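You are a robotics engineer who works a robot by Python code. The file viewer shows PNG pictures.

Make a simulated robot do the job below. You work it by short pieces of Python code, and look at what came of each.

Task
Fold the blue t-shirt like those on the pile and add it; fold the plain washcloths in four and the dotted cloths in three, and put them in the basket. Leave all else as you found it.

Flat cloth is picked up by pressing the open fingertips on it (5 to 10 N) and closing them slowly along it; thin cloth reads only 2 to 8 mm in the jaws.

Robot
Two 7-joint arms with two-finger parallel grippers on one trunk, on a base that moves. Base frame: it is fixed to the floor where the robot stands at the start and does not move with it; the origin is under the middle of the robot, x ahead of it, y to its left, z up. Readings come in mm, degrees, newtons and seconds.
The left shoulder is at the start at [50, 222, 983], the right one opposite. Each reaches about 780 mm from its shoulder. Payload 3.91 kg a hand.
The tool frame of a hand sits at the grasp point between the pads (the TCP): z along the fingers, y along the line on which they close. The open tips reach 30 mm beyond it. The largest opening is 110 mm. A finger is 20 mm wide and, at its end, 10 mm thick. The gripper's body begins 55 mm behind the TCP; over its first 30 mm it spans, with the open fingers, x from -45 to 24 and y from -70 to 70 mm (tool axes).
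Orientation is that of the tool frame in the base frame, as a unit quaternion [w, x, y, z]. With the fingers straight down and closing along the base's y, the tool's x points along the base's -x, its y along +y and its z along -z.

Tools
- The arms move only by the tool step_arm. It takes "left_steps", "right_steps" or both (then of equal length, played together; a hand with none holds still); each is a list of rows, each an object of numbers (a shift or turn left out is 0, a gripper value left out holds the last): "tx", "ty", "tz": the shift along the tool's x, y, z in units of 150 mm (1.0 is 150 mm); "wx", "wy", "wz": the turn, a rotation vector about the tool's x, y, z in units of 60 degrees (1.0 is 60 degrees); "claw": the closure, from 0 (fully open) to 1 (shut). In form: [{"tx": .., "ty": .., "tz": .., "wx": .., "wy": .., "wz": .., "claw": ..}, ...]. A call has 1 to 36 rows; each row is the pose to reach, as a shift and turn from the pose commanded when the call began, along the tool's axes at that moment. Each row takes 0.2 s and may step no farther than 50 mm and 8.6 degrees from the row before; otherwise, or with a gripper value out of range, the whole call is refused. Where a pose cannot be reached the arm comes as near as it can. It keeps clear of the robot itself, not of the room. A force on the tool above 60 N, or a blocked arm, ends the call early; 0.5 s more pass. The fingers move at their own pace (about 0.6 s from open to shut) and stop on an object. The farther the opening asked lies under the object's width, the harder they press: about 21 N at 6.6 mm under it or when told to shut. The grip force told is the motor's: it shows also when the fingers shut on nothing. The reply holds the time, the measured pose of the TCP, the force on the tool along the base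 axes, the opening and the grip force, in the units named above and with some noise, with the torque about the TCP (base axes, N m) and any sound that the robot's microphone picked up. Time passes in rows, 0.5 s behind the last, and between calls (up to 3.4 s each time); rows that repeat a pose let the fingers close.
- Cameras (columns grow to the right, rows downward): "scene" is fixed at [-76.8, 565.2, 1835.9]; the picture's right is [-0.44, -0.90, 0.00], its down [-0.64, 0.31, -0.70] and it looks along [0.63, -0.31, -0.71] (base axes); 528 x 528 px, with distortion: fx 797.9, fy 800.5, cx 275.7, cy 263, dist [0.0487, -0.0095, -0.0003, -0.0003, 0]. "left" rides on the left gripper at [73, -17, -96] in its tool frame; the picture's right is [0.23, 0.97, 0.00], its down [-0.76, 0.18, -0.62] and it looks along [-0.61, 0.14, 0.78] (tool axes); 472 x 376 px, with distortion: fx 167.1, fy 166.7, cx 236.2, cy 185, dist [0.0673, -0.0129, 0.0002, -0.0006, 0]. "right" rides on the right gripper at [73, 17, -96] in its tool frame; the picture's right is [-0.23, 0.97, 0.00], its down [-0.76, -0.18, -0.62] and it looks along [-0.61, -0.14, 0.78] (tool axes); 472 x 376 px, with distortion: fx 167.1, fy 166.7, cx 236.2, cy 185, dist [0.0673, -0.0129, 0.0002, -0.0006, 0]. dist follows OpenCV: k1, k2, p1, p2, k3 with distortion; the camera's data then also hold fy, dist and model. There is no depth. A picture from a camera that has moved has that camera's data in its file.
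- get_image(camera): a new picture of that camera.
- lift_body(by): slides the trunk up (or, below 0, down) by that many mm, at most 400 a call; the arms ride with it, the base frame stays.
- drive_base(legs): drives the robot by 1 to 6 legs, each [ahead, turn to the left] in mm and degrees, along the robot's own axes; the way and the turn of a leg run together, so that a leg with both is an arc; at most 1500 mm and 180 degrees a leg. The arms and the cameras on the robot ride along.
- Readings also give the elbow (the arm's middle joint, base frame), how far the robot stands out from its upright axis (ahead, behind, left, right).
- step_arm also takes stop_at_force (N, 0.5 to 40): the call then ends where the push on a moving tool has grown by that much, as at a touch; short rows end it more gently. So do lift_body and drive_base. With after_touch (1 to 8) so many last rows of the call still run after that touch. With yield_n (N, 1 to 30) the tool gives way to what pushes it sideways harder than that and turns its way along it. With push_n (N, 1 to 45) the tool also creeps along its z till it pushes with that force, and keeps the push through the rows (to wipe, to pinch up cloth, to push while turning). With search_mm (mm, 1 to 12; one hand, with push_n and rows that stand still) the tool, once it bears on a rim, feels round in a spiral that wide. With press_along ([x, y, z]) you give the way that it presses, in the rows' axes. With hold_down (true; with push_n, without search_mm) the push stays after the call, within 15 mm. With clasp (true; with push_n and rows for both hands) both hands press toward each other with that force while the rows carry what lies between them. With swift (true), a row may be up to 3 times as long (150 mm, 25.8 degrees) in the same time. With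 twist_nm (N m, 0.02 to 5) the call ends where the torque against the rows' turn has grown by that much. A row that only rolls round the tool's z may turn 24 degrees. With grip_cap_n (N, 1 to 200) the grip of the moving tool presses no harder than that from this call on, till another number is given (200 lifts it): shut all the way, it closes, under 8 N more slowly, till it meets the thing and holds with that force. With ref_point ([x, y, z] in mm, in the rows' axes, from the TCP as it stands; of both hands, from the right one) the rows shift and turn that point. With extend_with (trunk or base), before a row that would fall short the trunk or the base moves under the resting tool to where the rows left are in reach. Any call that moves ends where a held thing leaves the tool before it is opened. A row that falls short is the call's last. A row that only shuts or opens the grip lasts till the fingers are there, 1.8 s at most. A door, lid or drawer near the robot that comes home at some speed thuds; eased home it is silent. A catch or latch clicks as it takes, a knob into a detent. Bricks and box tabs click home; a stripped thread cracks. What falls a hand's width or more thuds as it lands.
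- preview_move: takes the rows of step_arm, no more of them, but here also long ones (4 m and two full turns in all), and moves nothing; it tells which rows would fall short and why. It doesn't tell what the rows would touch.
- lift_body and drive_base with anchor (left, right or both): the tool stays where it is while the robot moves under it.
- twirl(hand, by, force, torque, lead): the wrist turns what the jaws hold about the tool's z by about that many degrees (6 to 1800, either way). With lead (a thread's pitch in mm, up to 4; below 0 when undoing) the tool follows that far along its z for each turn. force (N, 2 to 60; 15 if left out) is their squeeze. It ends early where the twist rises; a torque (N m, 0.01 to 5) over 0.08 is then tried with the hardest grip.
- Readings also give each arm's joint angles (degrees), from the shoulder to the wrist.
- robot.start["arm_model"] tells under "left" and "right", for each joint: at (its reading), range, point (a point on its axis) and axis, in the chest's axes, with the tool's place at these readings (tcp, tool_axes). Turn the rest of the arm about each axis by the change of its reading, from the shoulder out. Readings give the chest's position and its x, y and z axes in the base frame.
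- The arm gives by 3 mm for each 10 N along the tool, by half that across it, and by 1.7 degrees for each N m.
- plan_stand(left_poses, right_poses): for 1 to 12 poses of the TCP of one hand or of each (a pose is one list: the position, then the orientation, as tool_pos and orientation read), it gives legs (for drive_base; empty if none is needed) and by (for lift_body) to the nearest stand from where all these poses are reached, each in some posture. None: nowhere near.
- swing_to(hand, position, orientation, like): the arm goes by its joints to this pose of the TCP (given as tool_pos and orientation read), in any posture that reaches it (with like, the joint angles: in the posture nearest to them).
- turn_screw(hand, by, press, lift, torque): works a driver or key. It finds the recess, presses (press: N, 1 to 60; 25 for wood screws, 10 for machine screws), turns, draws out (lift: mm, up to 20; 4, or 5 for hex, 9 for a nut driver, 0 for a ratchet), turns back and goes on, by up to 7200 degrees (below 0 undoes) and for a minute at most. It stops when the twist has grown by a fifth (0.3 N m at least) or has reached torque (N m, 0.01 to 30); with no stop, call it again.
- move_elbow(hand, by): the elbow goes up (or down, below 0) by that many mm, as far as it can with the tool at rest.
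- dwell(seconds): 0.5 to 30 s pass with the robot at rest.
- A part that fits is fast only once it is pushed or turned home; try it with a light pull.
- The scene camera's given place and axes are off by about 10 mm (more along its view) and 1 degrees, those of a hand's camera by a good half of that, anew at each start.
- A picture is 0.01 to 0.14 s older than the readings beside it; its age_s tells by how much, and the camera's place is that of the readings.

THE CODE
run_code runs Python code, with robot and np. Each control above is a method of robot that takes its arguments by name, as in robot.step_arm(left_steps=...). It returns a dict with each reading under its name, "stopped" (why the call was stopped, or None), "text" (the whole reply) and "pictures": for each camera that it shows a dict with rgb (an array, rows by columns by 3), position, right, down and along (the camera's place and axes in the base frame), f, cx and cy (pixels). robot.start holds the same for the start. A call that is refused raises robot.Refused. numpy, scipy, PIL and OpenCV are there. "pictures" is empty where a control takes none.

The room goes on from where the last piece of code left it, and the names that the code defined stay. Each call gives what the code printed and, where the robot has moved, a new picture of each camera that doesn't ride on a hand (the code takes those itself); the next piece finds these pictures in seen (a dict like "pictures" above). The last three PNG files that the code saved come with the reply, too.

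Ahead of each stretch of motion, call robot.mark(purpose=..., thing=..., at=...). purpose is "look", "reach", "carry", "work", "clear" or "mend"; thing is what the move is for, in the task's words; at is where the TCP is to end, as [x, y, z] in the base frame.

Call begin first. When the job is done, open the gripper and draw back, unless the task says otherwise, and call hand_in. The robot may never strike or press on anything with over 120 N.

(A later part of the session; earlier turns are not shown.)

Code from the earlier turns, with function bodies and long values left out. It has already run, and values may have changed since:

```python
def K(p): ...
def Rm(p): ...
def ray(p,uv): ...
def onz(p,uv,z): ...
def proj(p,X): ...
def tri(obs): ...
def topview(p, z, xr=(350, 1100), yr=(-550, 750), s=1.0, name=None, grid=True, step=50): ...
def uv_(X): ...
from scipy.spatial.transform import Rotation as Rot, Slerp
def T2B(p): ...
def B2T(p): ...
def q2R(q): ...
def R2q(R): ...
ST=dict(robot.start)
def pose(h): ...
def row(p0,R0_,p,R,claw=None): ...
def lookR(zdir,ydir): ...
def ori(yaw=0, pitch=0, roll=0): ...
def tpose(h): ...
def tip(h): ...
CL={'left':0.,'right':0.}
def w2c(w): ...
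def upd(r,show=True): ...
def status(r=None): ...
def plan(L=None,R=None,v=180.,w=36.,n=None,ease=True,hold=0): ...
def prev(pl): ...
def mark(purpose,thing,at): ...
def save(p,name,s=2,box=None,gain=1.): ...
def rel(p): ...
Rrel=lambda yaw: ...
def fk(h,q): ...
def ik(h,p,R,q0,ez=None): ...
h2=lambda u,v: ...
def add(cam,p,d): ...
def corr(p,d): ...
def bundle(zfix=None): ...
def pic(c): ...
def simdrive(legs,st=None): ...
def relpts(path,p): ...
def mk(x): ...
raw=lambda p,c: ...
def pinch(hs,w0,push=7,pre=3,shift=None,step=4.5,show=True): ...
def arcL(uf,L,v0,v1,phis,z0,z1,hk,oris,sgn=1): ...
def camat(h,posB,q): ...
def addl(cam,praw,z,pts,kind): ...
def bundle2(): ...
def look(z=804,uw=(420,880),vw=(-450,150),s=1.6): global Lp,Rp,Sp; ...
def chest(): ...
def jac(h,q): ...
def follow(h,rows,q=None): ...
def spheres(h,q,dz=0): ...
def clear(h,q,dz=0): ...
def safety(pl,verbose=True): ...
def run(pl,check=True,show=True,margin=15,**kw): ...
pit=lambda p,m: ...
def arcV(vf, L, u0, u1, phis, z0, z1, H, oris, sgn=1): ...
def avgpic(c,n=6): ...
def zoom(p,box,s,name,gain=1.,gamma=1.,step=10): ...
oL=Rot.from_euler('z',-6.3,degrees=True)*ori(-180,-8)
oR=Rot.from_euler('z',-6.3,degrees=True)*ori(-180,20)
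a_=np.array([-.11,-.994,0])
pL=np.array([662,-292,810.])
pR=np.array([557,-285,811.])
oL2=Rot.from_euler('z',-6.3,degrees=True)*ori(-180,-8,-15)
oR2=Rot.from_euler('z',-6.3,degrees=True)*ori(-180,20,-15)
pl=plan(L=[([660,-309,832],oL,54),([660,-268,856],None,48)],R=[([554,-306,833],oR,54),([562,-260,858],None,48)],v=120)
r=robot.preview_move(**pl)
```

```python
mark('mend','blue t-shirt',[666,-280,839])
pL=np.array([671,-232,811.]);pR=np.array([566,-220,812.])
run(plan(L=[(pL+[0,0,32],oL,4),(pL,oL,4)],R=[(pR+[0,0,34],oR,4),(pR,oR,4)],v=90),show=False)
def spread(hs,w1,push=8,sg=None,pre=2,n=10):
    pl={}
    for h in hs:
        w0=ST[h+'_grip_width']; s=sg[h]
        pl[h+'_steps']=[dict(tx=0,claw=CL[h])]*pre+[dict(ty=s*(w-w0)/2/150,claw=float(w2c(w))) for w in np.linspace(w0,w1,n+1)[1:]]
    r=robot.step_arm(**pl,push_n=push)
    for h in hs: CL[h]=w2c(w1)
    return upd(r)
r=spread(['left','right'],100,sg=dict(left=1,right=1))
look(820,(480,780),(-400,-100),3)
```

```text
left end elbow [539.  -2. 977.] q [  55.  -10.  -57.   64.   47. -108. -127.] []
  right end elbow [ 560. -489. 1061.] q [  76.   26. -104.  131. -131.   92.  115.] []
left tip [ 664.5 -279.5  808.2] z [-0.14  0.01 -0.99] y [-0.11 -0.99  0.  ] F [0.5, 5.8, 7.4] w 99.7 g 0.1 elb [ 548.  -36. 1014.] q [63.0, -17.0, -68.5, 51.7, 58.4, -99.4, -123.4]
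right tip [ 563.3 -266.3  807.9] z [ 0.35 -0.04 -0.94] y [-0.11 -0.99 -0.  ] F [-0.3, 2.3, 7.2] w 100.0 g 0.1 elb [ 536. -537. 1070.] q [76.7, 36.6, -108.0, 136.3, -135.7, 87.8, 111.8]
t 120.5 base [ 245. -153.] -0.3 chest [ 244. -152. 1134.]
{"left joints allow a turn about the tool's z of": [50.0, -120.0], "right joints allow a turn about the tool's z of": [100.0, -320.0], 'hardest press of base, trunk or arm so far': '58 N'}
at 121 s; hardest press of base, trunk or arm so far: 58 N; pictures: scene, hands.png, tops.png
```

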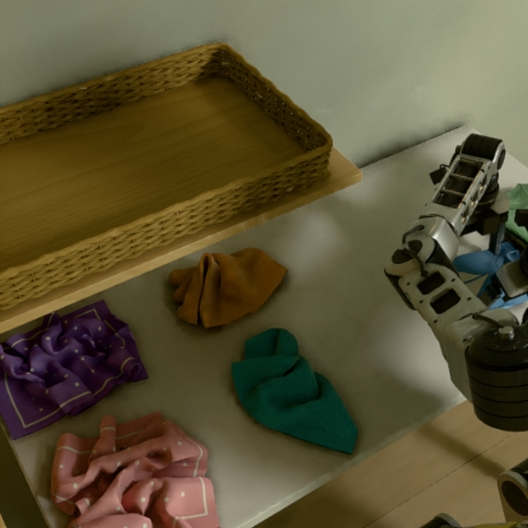

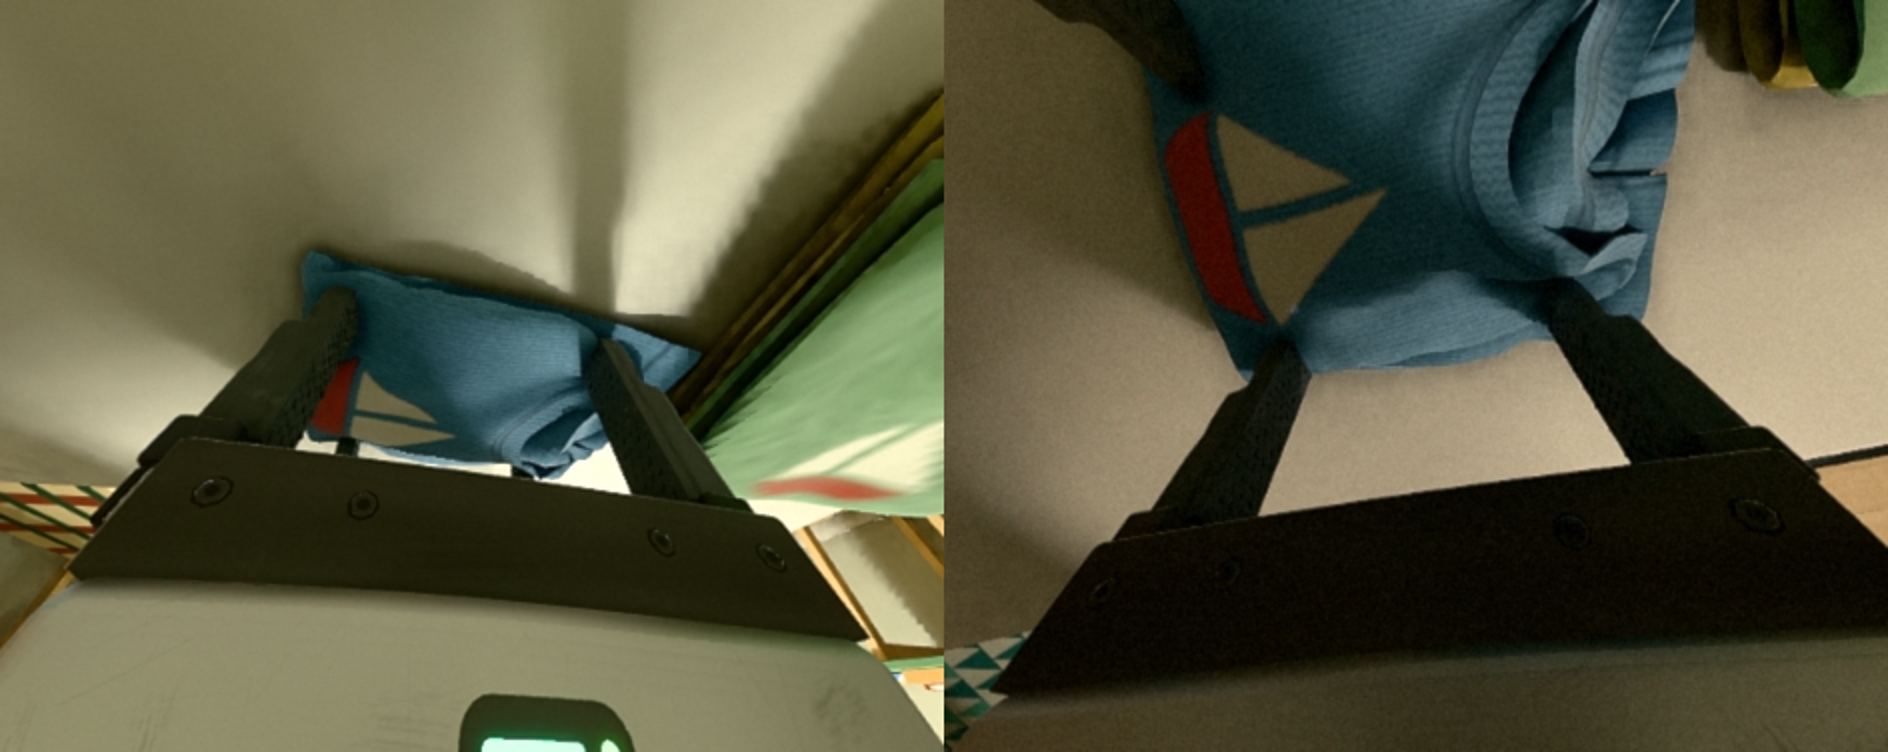

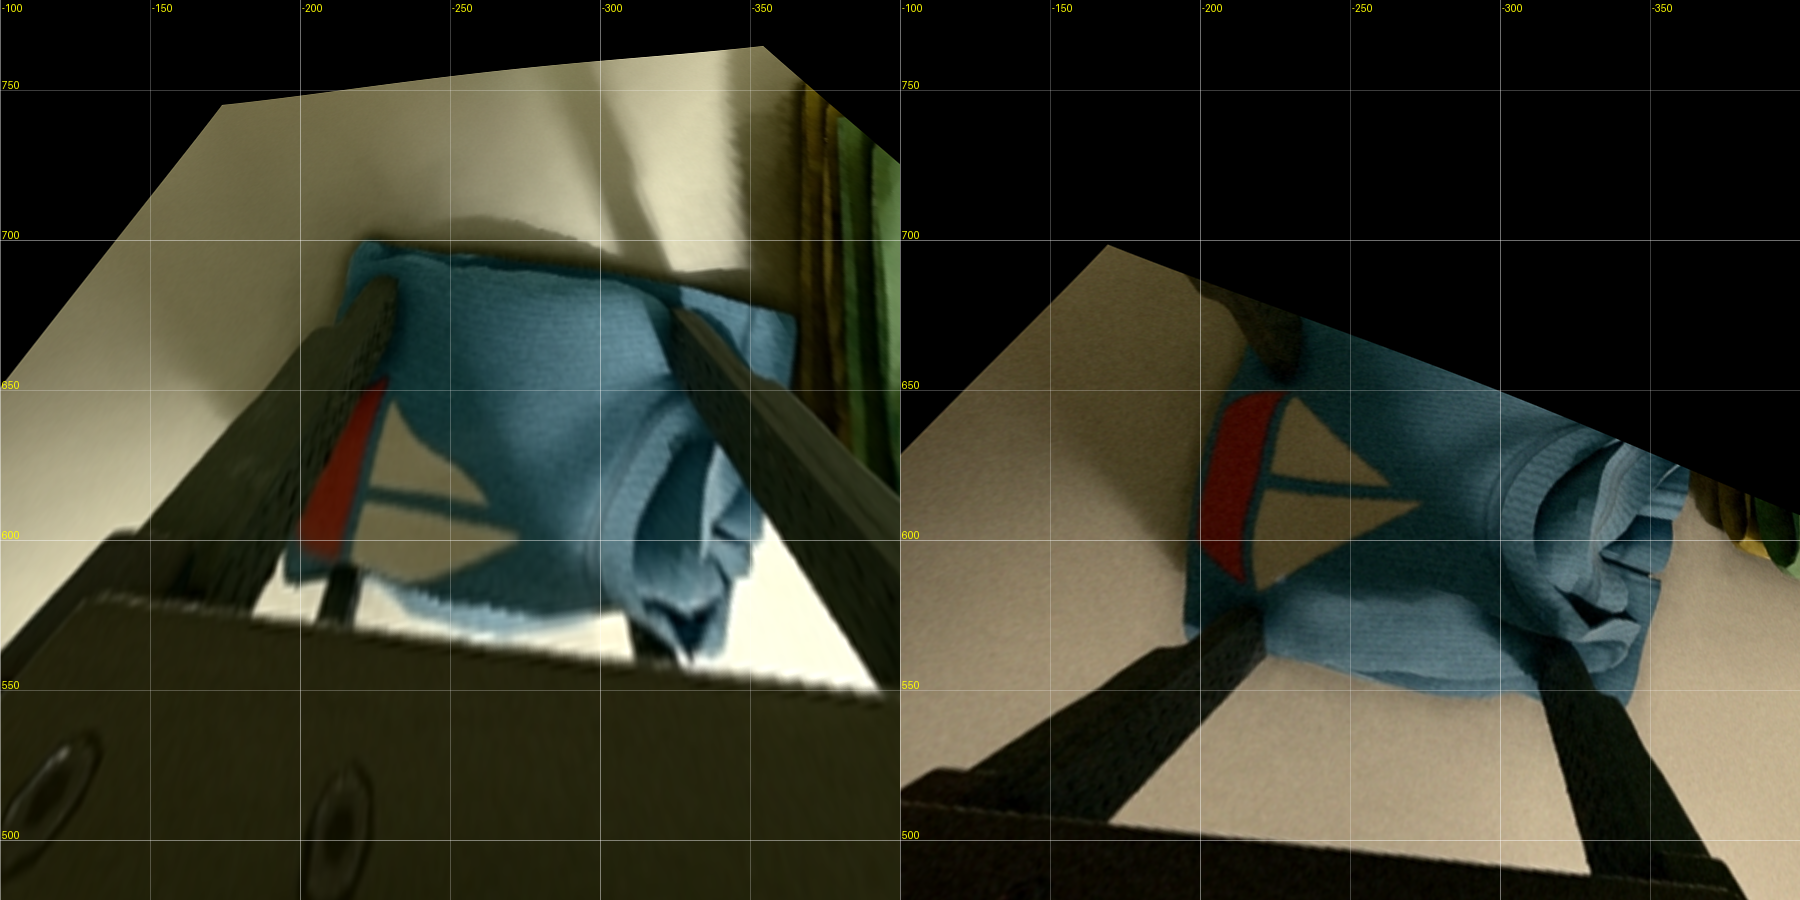

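```python
mark('reach','blue t-shirt',[675,-210,878])
tl,tr=tip('left'),tip('right')
Rz=lambda a:Rot.from_euler('z',a,degrees=True)
oL2=Rz(-8)*ori(-180,-8,-15);oR2=Rz(-8)*ori(-180,20,-15)
run(plan(L=[(tl+[0,2,24],None,98),([668,-250,848],None,60),([676,-210,848],oL2,40)],R=[(tr+[0,2,24],None,98),([568,-235,850],None,60),([578,-196,850],oR2,40)],v=140))
look(815,(480,780),(-400,-100),3)
```

```text
left end elbow [554.  70. 985.] q [  58.    3.  -58.   77.   66. -100. -127.] ['shelf:fore 51 (row 6)']
  right end elbow [ 587. -408. 1090.] q [  82.   10. -101.  118. -114.  105.  114.] []
left tip [ 676.5 -210.2  846.6] z [-0.17 -0.24 -0.96] y [-0.13 -0.96  0.26] F [0.1, 0.5, 1.0] w 40.0 g 0.1 elb [ 563.   82. 1003.] q [62.4, 6.1, -64.8, 77.2, 72.8, -95.1, -125.2]
right tip [ 578.1 -197.7  847.3] z [ 0.3  -0.29 -0.91] y [-0.13 -0.96  0.27] F [-0.3, 1.7, 1.2] w 40.4 g 0.0 elb [ 591. -403. 1110.] q [86.3, 9.1, -104.9, 117.8, -111.3, 100.6, 115.3]
t 122.3 base [ 245. -153.] -0.3 chest [ 245. -152. 1134.]
{"left joints allow a turn about the tool's z of": [40.0, -310.0], "right joints allow a turn about the tool's z of": [60.0, -290.0], 'hardest press of base, trunk or arm so far': '58 N'}
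at 122 s; hardest press of base, trunk or arm so far: 58 N; pictures: scene, hands.png, tops.png
```

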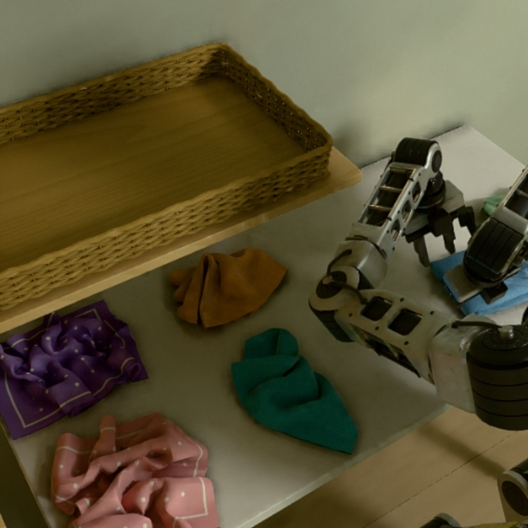

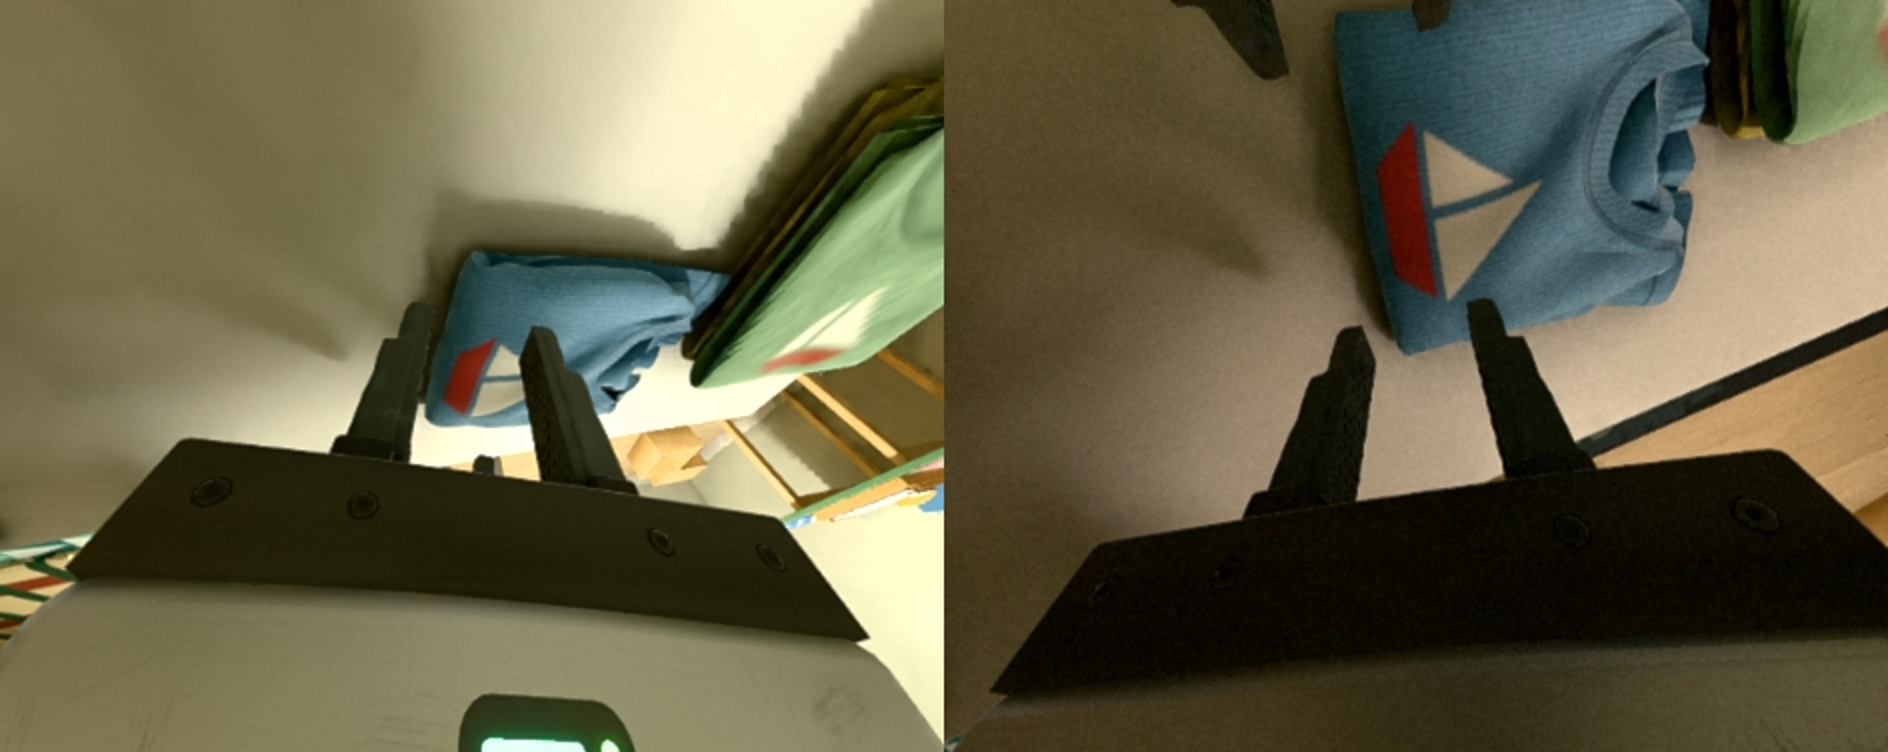

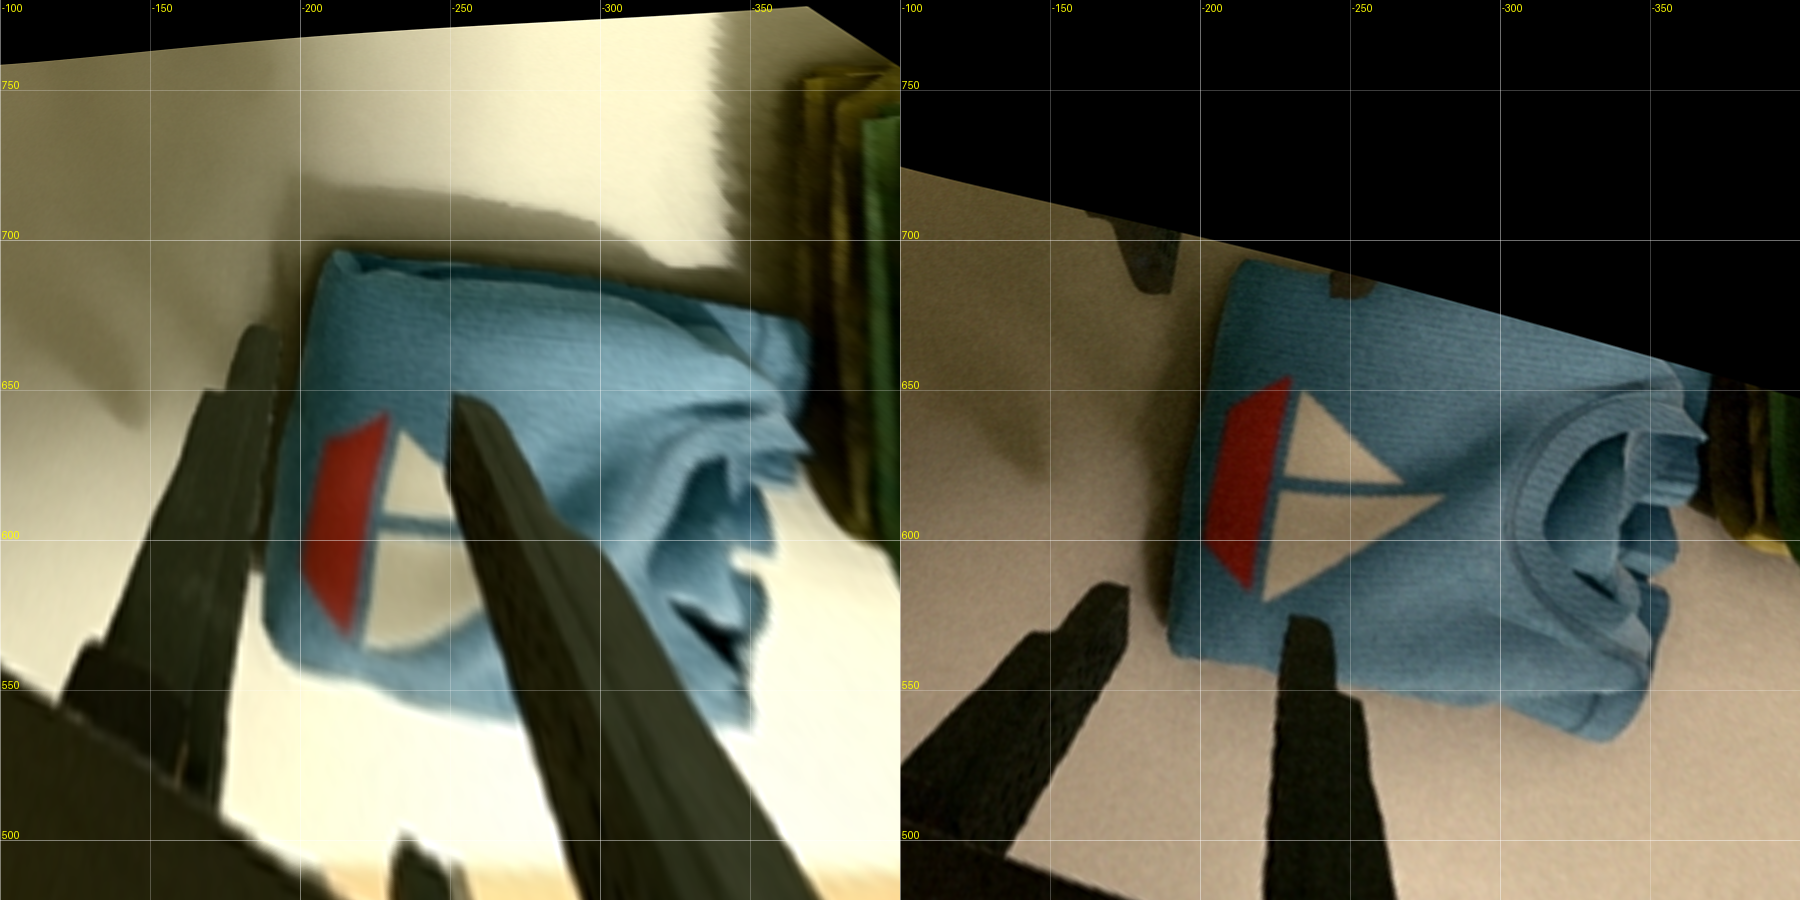

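```python
oL2=Rz(-9)*ori(-180,-8,-11);oR2=Rz(-9)*ori(-180,20,-11)
pL=np.array([674,-215,808.5]);pR=np.array([578,-199.5,810])
mark('reach','blue t-shirt',pL+[4,5,29])
run(plan(L=[(pL+[0,0,22],oL2,40),(pL,oL2,40)],R=[(pR+[0,0,22],oR2,40),(pR,oR2,40)],v=60))
def closeon(hs,sg,wend=14,step=5):
    pl={}
    w0=max(ST[h+'_grip_width'] for h in hs);n=int(w0/step)
    for h in hs:
        w=ST[h+'_grip_width'];rows=[dict(ty=sg[h]*(w-max(x,wend))/2/150,claw=float(w2c(x))) for x in np.linspace(w,0,n+1)[1:]]
        pl[h+'_steps']=rows+[rows[-1]]
    r=robot.step_arm(**pl)
    for h in hs: CL[h]=1.
    return upd(r)
mark('work','blue t-shirt',pL+[2,-8,31])
r=closeon(['left','right'],dict(left=1,right=1))
look(0)
```

```text
left end elbow [560.  66. 996.] q [  61.    3.  -69.   72.   69.  -93. -127.] ['shelf:fore 44 (row 1)']
  right end elbow [ 586. -417. 1088.] q [  82.   12. -109.  118. -119.   95.  118.] []
left tip [ 673.4 -215.6  808.1] z [-0.17 -0.17 -0.97] y [-0.15 -0.97  0.19] F [1.2, 2.6, 2.9] w 40.1 g 0.2 elb [560.  66. 995.] q [60.9, 3.1, -68.8, 72.5, 69.3, -93.3, -126.8]
right tip [ 577.7 -200.   809.4] z [ 0.31 -0.23 -0.92] y [-0.16 -0.97  0.19] F [0.1, 0.7, 0.8] w 40.5 g 0.1 elb [ 586. -418. 1087.] q [82.0, 11.8, -108.7, 118.3, -119.3, 95.2, 117.9]
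t 123.7 base [ 245. -153.] -0.3 chest [ 245. -152. 1134.]
{"left joints allow a turn about the tool's z of": [40.0, -320.0], "right joints allow a turn about the tool's z of": [70.0, -300.0], 'hardest press of base, trunk or arm so far': '58 N'}
left tip [ 671.4 -227.9  811. ] z [-0.17 -0.16 -0.97] y [-0.15 -0.97  0.19] F [0.8, 4.2, 2.2] w 8.4 g 12.1 elb [560.  53. 998.] q [61.5, 0.6, -69.2, 70.4, 69.1, -93.7, -126.1]
right tip [ 576.2 -212.7  812.8] z [ 0.31 -0.23 -0.92] y [-0.16 -0.97  0.19] F [-0.9, 2.9, 2.7] w 7.0 g 13.9 elb [ 584. -430. 1090.] q [82.6, 14.2, -109.0, 120.8, -119.7, 95.4, 118.0]
t 125.9 base [ 245. -153.] -0.3 chest [ 245. -152. 1134.]
{"left joints allow a turn about the tool's z of": [40.0, -320.0], "right joints allow a turn about the tool's z of": [70.0, -300.0], 'hardest press of base, trunk or arm so far': '58 N'}
at 126 s; hardest press of base, trunk or arm so far: 58 N; pictures: scene, hands.png
```

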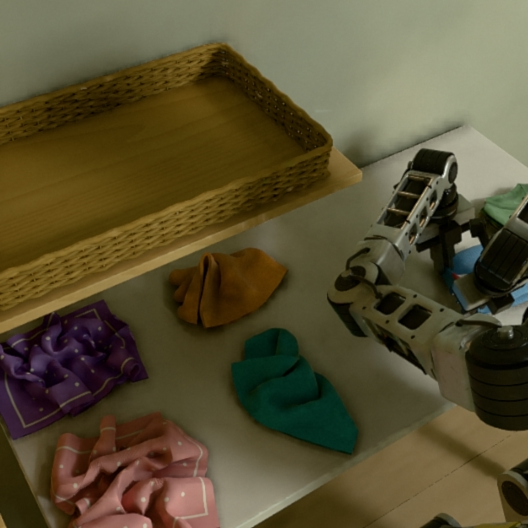

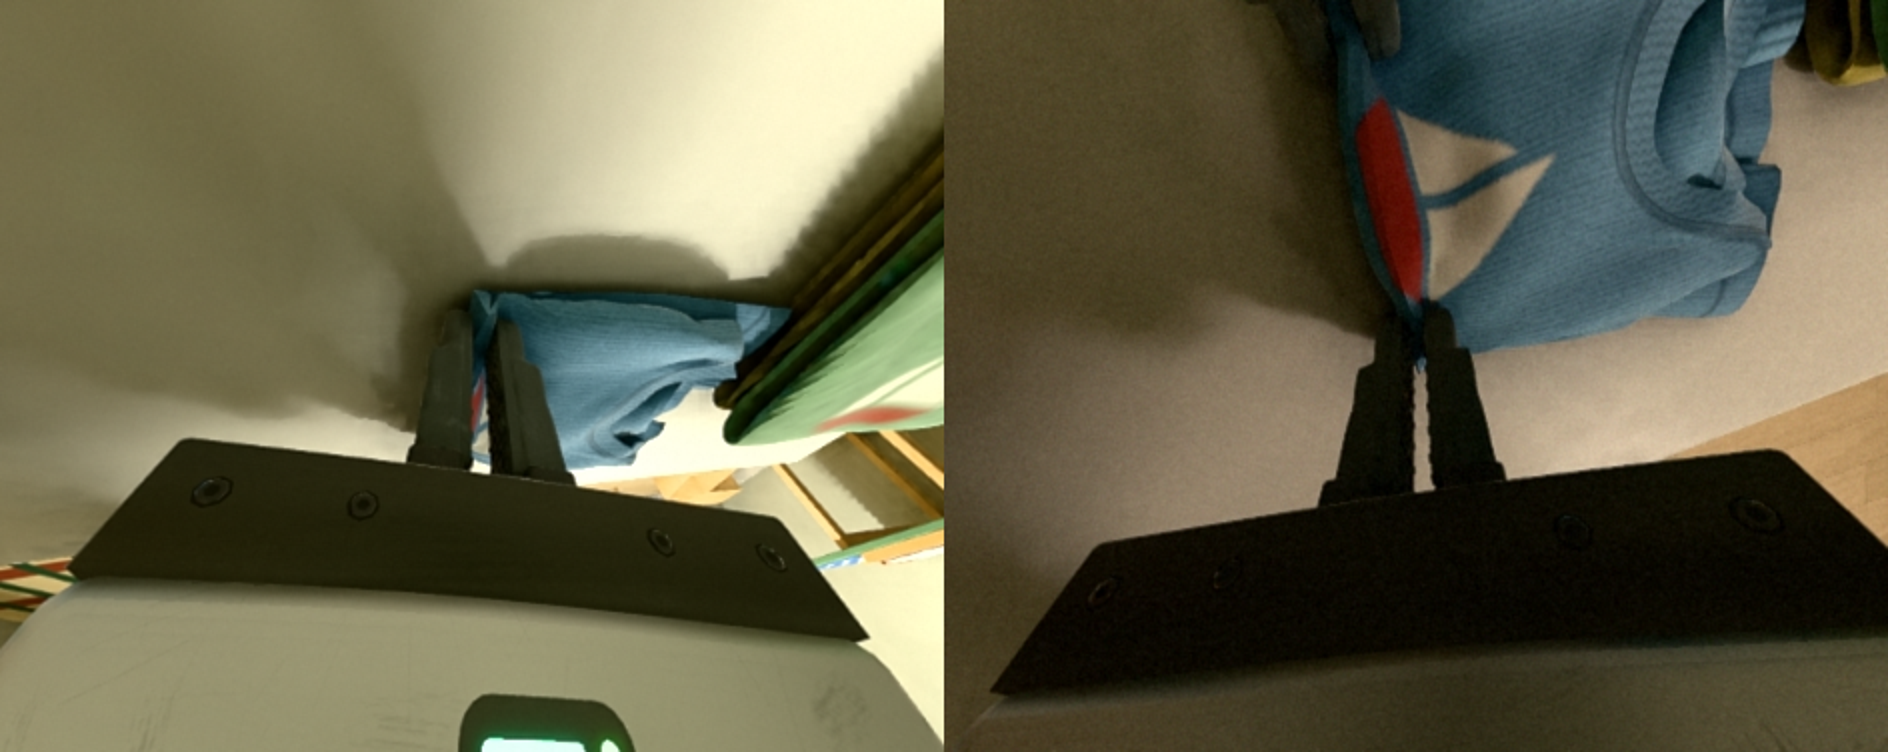

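```python
def pair(wps,half=49):
    L=[];R=[]
    for m,psi,tl_,tr_,ro in wps:
        b=Rz(psi).apply([1,0,0]);L.append((np.array(m)+b*half,Rz(psi)*ori(-180,tl_,ro)));R.append((np.array(m)-b*half,Rz(psi)*ori(-180,tr_,ro)))
    return dict(L=L,R=R)
W1=[((624,-232,850),-9,-8,20,-11),((624,-268,925),-9,-8,20,-11),((630,-300,990),4,-12,18,-11),((672,-380,1000),48,-22,8,-13),((720,-449,995),91.5,-28,2,-15)]
pl=plan(**pair(W1),v=170,w=36);safety(pl);prev(pl)
W2=[((700,-449,950),91.5,-28,2,-18),((660,-449,895),91.5,-28,2,-22),((612,-449,850),91.5,-28,2,-25)]
pl=plan(**pair(W1+W2),v=200,w=41);safety(pl);prev(pl)
```

```text
left end elbow [ 562.  -51. 1076.] q [ 75. -20. -58.  61.  53. -83. -22.] ['shelf:fore 26 (row 5)', 'basketfront:elbow 48 (row 6)']
  right end elbow [ 417. -646. 1154.] q [ 98.  69. -87. 102. -91.  87. -59.] []
rows 19 | every row is in reach
  left end elbow [529. -16. 970.] q [ 54. -13. -81.  88.  28. -77.  -1.] ['shelf:fore 27 (row 4)', 'basketfront:elbow 49 (row 5)']
  right end elbow [ 298. -673. 1130.] q [  80.   93. -100.  132. -120.   55.  -44.] []
rows 22 | every row is in reach
at 126 s; hardest press of base, trunk or arm so far: 58 N; pictures: scene
```

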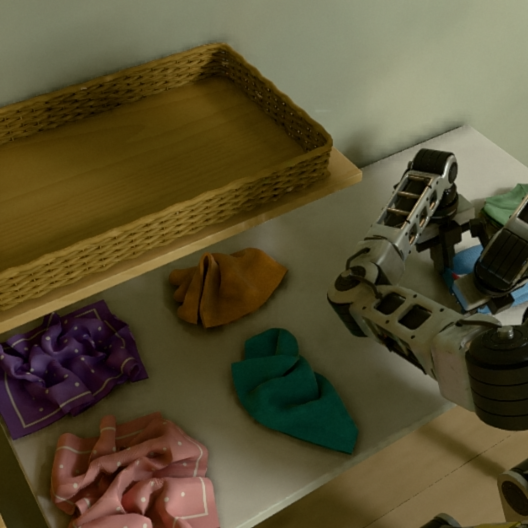

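```python
def worst(h,pl,lo=-30,hi=90):
    """least shelf/basket clearance if the elbow ends up to hi mm over my prediction"""
    out=[]
    for i,q in enumerate(follow(h,pl[h+'_steps'])):
        p,R,pts=fk(h,q);m=[]
        for dz in(0,hi/2,hi):
            q2=ik(h,p,R,q,pts[3][2]+dz)[0];c=clear(h,q2)[0];m.append(min(c['shelf'][0],c['basketfront'][0]))
        out.append(int(min(m)))
    return out
pl=plan(**pair(W1),v=170,w=36);print(worst('left',pl))
W1=[((620,-240,845),-9,-5,21,-6),((616,-285,915),-9,-4,21,-2),((622,-320,988),2,-8,20,-4),((672,-390,1000),48,-22,8,-11),((720,-449,995),91.5,-28,2,-15)]
pl=plan(**pair(W1),v=170,w=36);print(worst('left',pl));prev(pl)
```

```text
[4, 0, -1, 7, 12, 21, 27, 27, 25, 25, 25, 24, 23, 22, 23, 23, 27, 28, 31]
[6, 6, 18, 25, 29, 41, 46, 50, 46, 45, 42, 38, 35, 33, 30, 29, 29, 29, 30, 32]
rows 20 | every row is in reach
at 126 s; hardest press of base, trunk or arm so far: 58 N; pictures: scene
```

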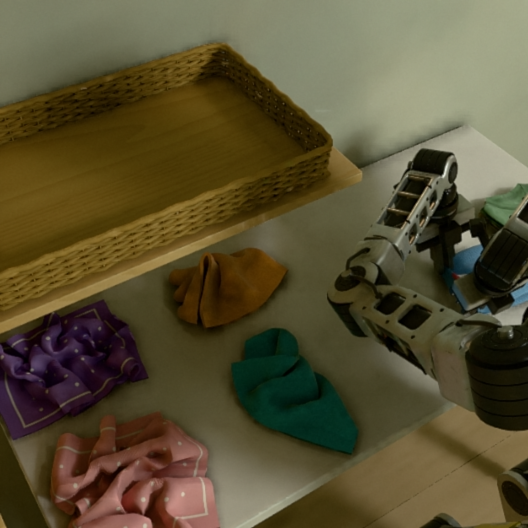

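```python
W1=[((620,-237,845),-9,-5,21,-6),((616,-280,915),-9,-4,21,-2),((622,-316,990),2,-8,20,-4),((645,-350,1000),24,-15,14,-8)]
mark('carry','blue t-shirt',[600,-449,877])
run(plan(**pair(W1),v=150,w=36))
look(0);save(Sp,'a.png',5,(328,100,528,340),1.4)
```

```text
left end elbow [ 567.  -54. 1136.] q [  89.  -21.  -63.   41.   84. -100.  -95.] ['shelf:elbow 38 (row 6)', 'basketfront:elbow 64 (row 6)']
  right end elbow [ 439. -632. 1174.] q [105.  63. -87. 136. -89.  93.  47.] []
left tip [ 689.5 -329.7  999.9] z [-0.18 -0.23 -0.96] y [ 0.4  -0.9   0.14] F [1.0, 2.8, 0.9] w 7.7 g 10.7 elb [ 570.  -48. 1143.] q [90.5, -19.5, -67.9, 41.7, 89.6, -97.9, -94.8]
right tip [ 600.8 -369.9  999.1] z [ 0.27 -0.02 -0.96] y [ 0.4  -0.91  0.14] F [-0.6, 1.5, -0.3] w 5.4 g 21.3 elb [ 439. -633. 1171.] q [104.2, 63.5, -86.4, 135.7, -89.5, 93.1, 46.9]
t 128.9 base [ 245. -153.] -0.3 chest [ 245. -152. 1133.]
{"left joints allow a turn about the tool's z of": [70.0, -260.0], "right joints allow a turn about the tool's z of": [120.0, -210.0], 'hardest press of base, trunk or arm so far': '58 N'}
at 129 s; hardest press of base, trunk or arm so far: 58 N; pictures: scene, hands.png, a.png
```

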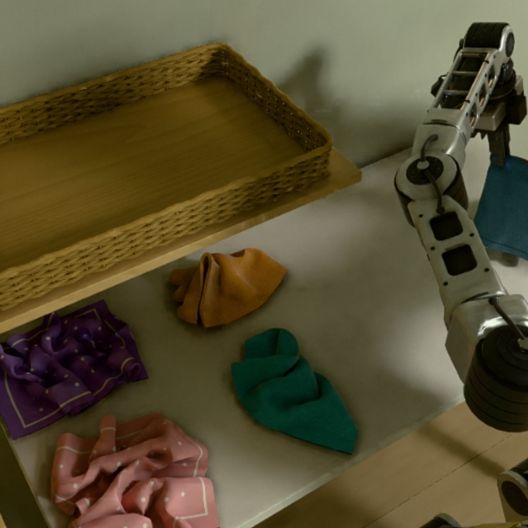

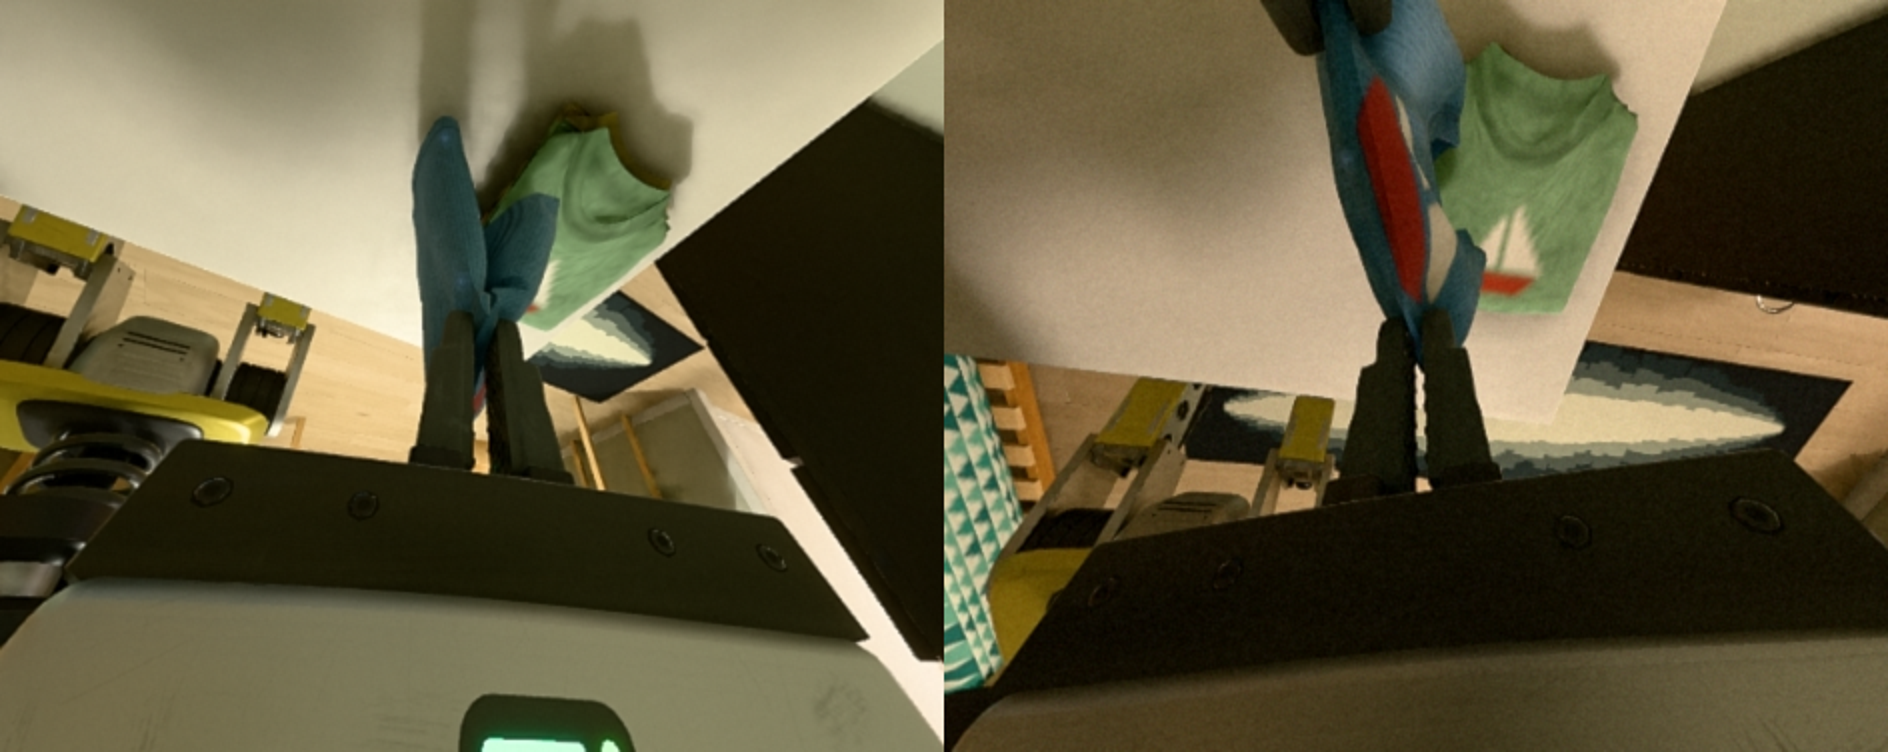

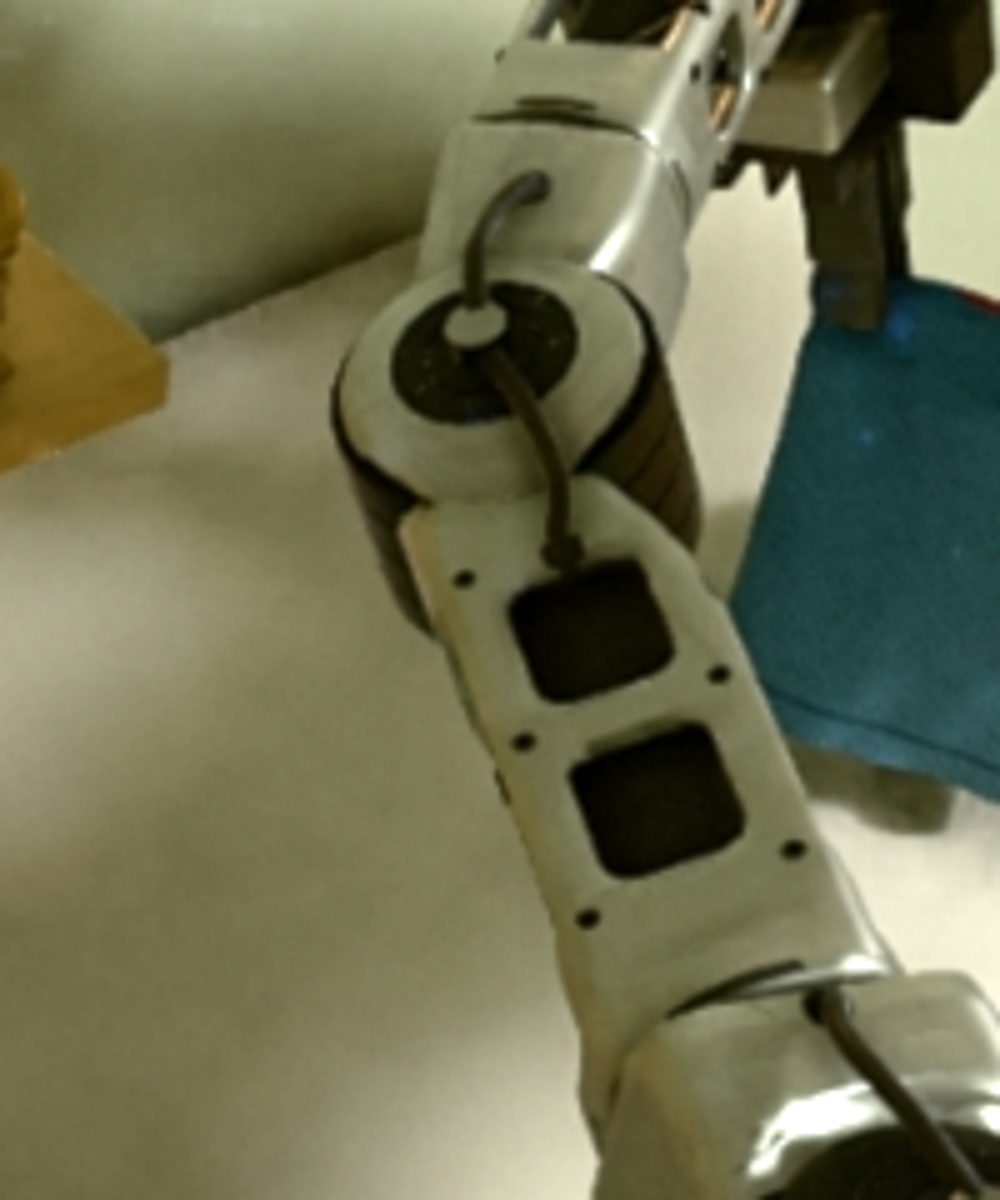

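```python
print('hem corner',tri([(Lp,(222.5,58.5)),(Sp,(470,237))]))
W1=[((680,-397,1002),55,-23,7,-11),((738,-449,998),91.5,-28,2,-15)]
run(plan(**pair(W1),v=150,w=36))
look(0);print(proj(Lp,[[u,-380,832] for u in(760,740,720,700)]).round(0))
save(Lp,'a.png',5,(130,20,340,230),1.2)
```

```text
hem corner (array([ 699.7, -315. ,  821.9]), [np.float64(0.2), np.float64(0.2)])
  left end elbow [ 573.  -39. 1122.] q [ 87. -18. -72.  55.  72. -72. -21.] ['shelf:elbow 28 (row 7)', 'basketfront:elbow 47 (row 7)']
  right end elbow [ 431. -639. 1157.] q [100.  66. -88.  97. -90.  86. -60.] []
left tip [ 736.9 -400.3  997.5] z [ 0.24 -0.46 -0.85] y [0.97 0.02 0.26] F [-1.0, 1.8, -1.4] w 7.2 g 10.1 elb [ 574.  -38. 1127.] q [87.6, -17.4, -73.8, 54.8, 73.9, -71.4, -21.5]
right tip [ 739.6 -497.5  997.9] z [ 0.26  0.04 -0.97] y [0.97 0.02 0.26] F [-0.1, 1.0, -1.1] w 5.0 g 20.9 elb [ 431. -639. 1158.] q [100.0, 65.8, -88.5, 97.2, -90.4, 86.1, -60.1]
t 133.4 base [ 245. -153.] -0.3 chest [ 245. -152. 1133.]
{"left joints allow a turn about the tool's z of": [150.0, -200.0], "right joints allow a turn about the tool's z of": [230.0, -110.0], 'hardest press of base, trunk or arm so far': '58 N'}
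[[241.  22.]
 [223.  18.]
 [203.  14.]
 [183.   9.]]
at 133 s; hardest press of base, trunk or arm so far: 58 N; pictures: scene, hands.png, a.png
```

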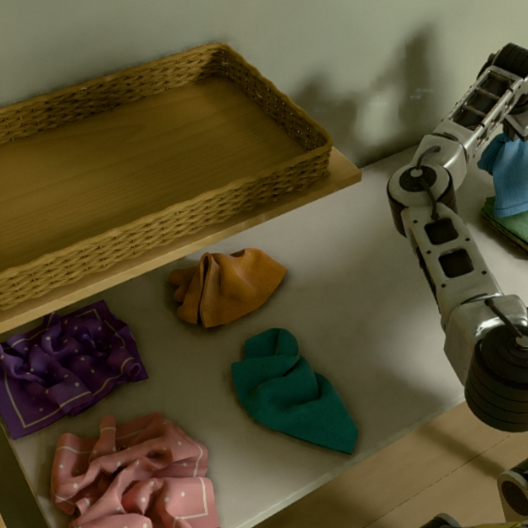

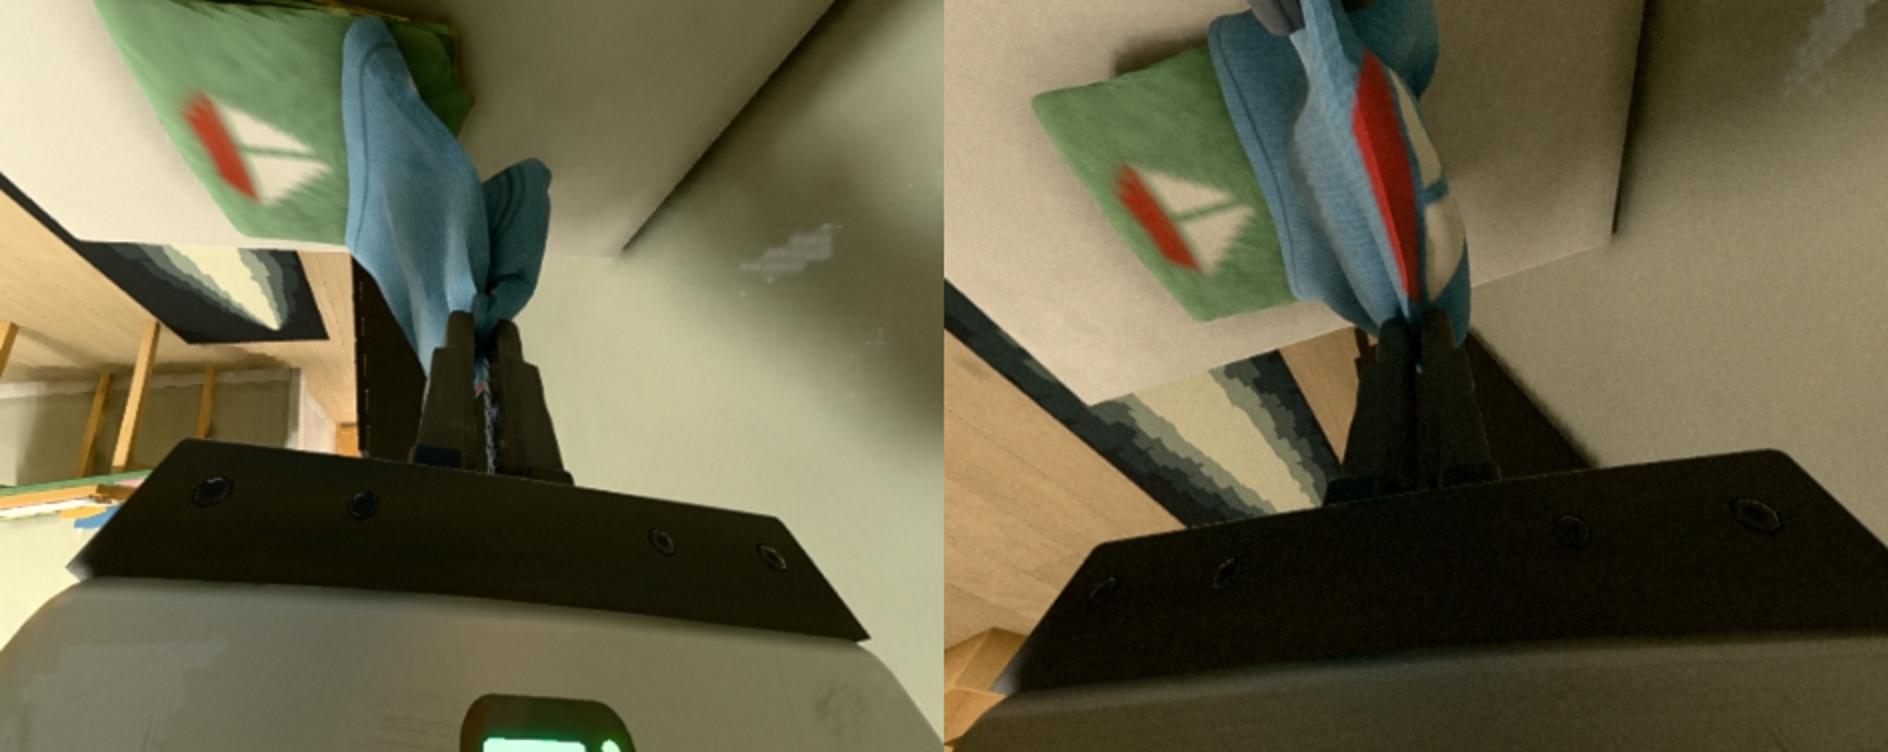

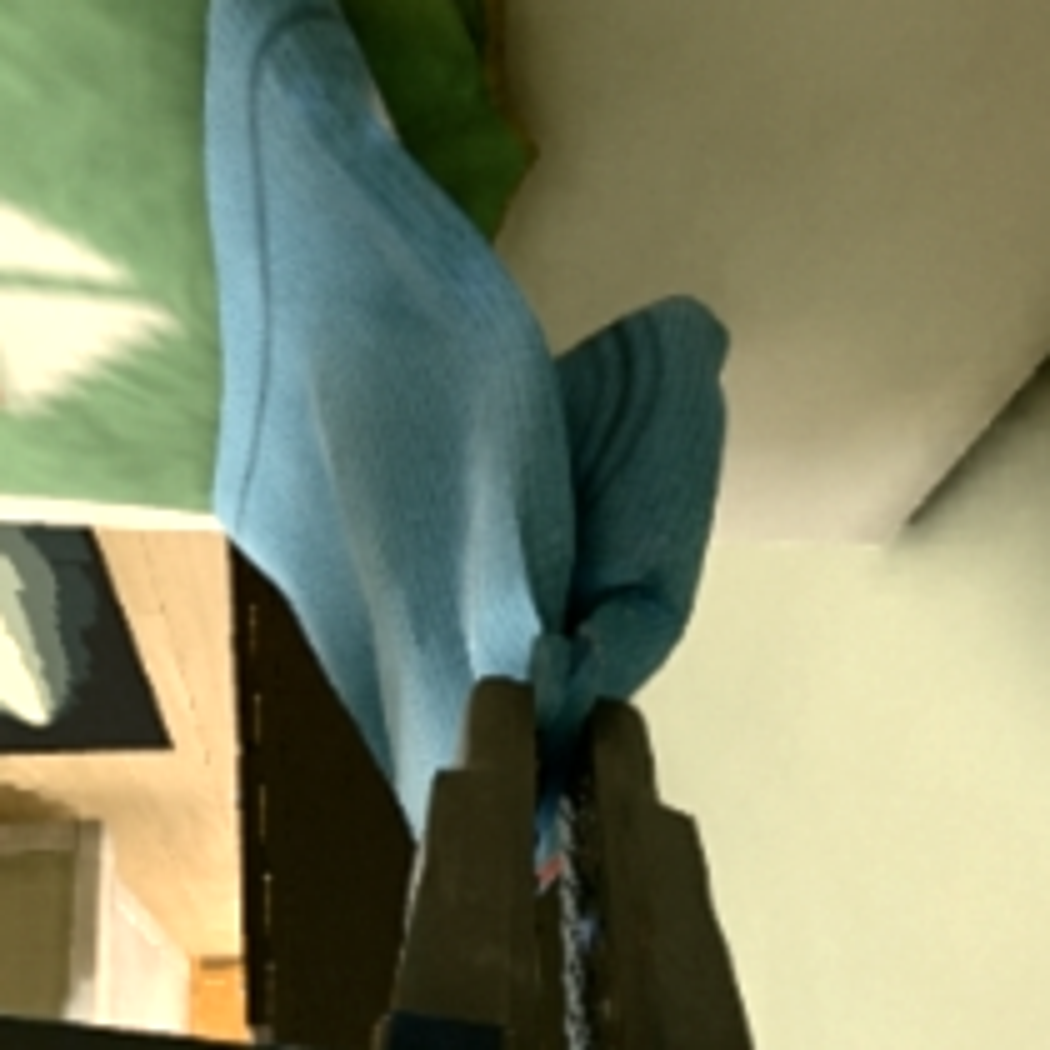

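```python
W1=[((745,-449,1020),91.5,-29,2,-19),((772,-449,1018),91.5,-30,2,-23)]
run(plan(**pair(W1),v=90,w=30))
look(0)
```

```text
left end elbow [ 575.  -35. 1135.] q [ 89. -17. -74.  53.  70. -66. -24.] ['shelf:elbow 33 (row 2)', 'basketfront:elbow 53 (row 2)']
  right end elbow [ 436. -636. 1160.] q [100.  65. -87.  95. -94.  81. -61.] []
left tip [ 770.5 -399.8 1017.9] z [ 0.36 -0.49 -0.8 ] y [0.92 0.03 0.39] F [-1.0, -0.7, -2.0] w 7.2 g 9.1 elb [ 575.  -34. 1134.] q [89.0, -16.6, -74.0, 54.0, 69.3, -66.7, -23.7]
right tip [ 773.3 -498.1 1017.9] z [ 0.39  0.04 -0.92] y [0.92 0.03 0.39] F [-0.1, 1.1, 0.4] w 5.0 g 20.8 elb [ 437. -636. 1159.] q [99.9, 64.6, -86.6, 95.0, -93.9, 81.0, -61.4]
t 135.4 base [ 245. -153.] -0.3 chest [ 245. -152. 1133.]
{"left joints allow a turn about the tool's z of": [150.0, -200.0], "right joints allow a turn about the tool's z of": [230.0, -110.0], 'hardest press of base, trunk or arm so far': '58 N'}
at 135 s; hardest press of base, trunk or arm so far: 58 N; pictures: scene, hands.png
```

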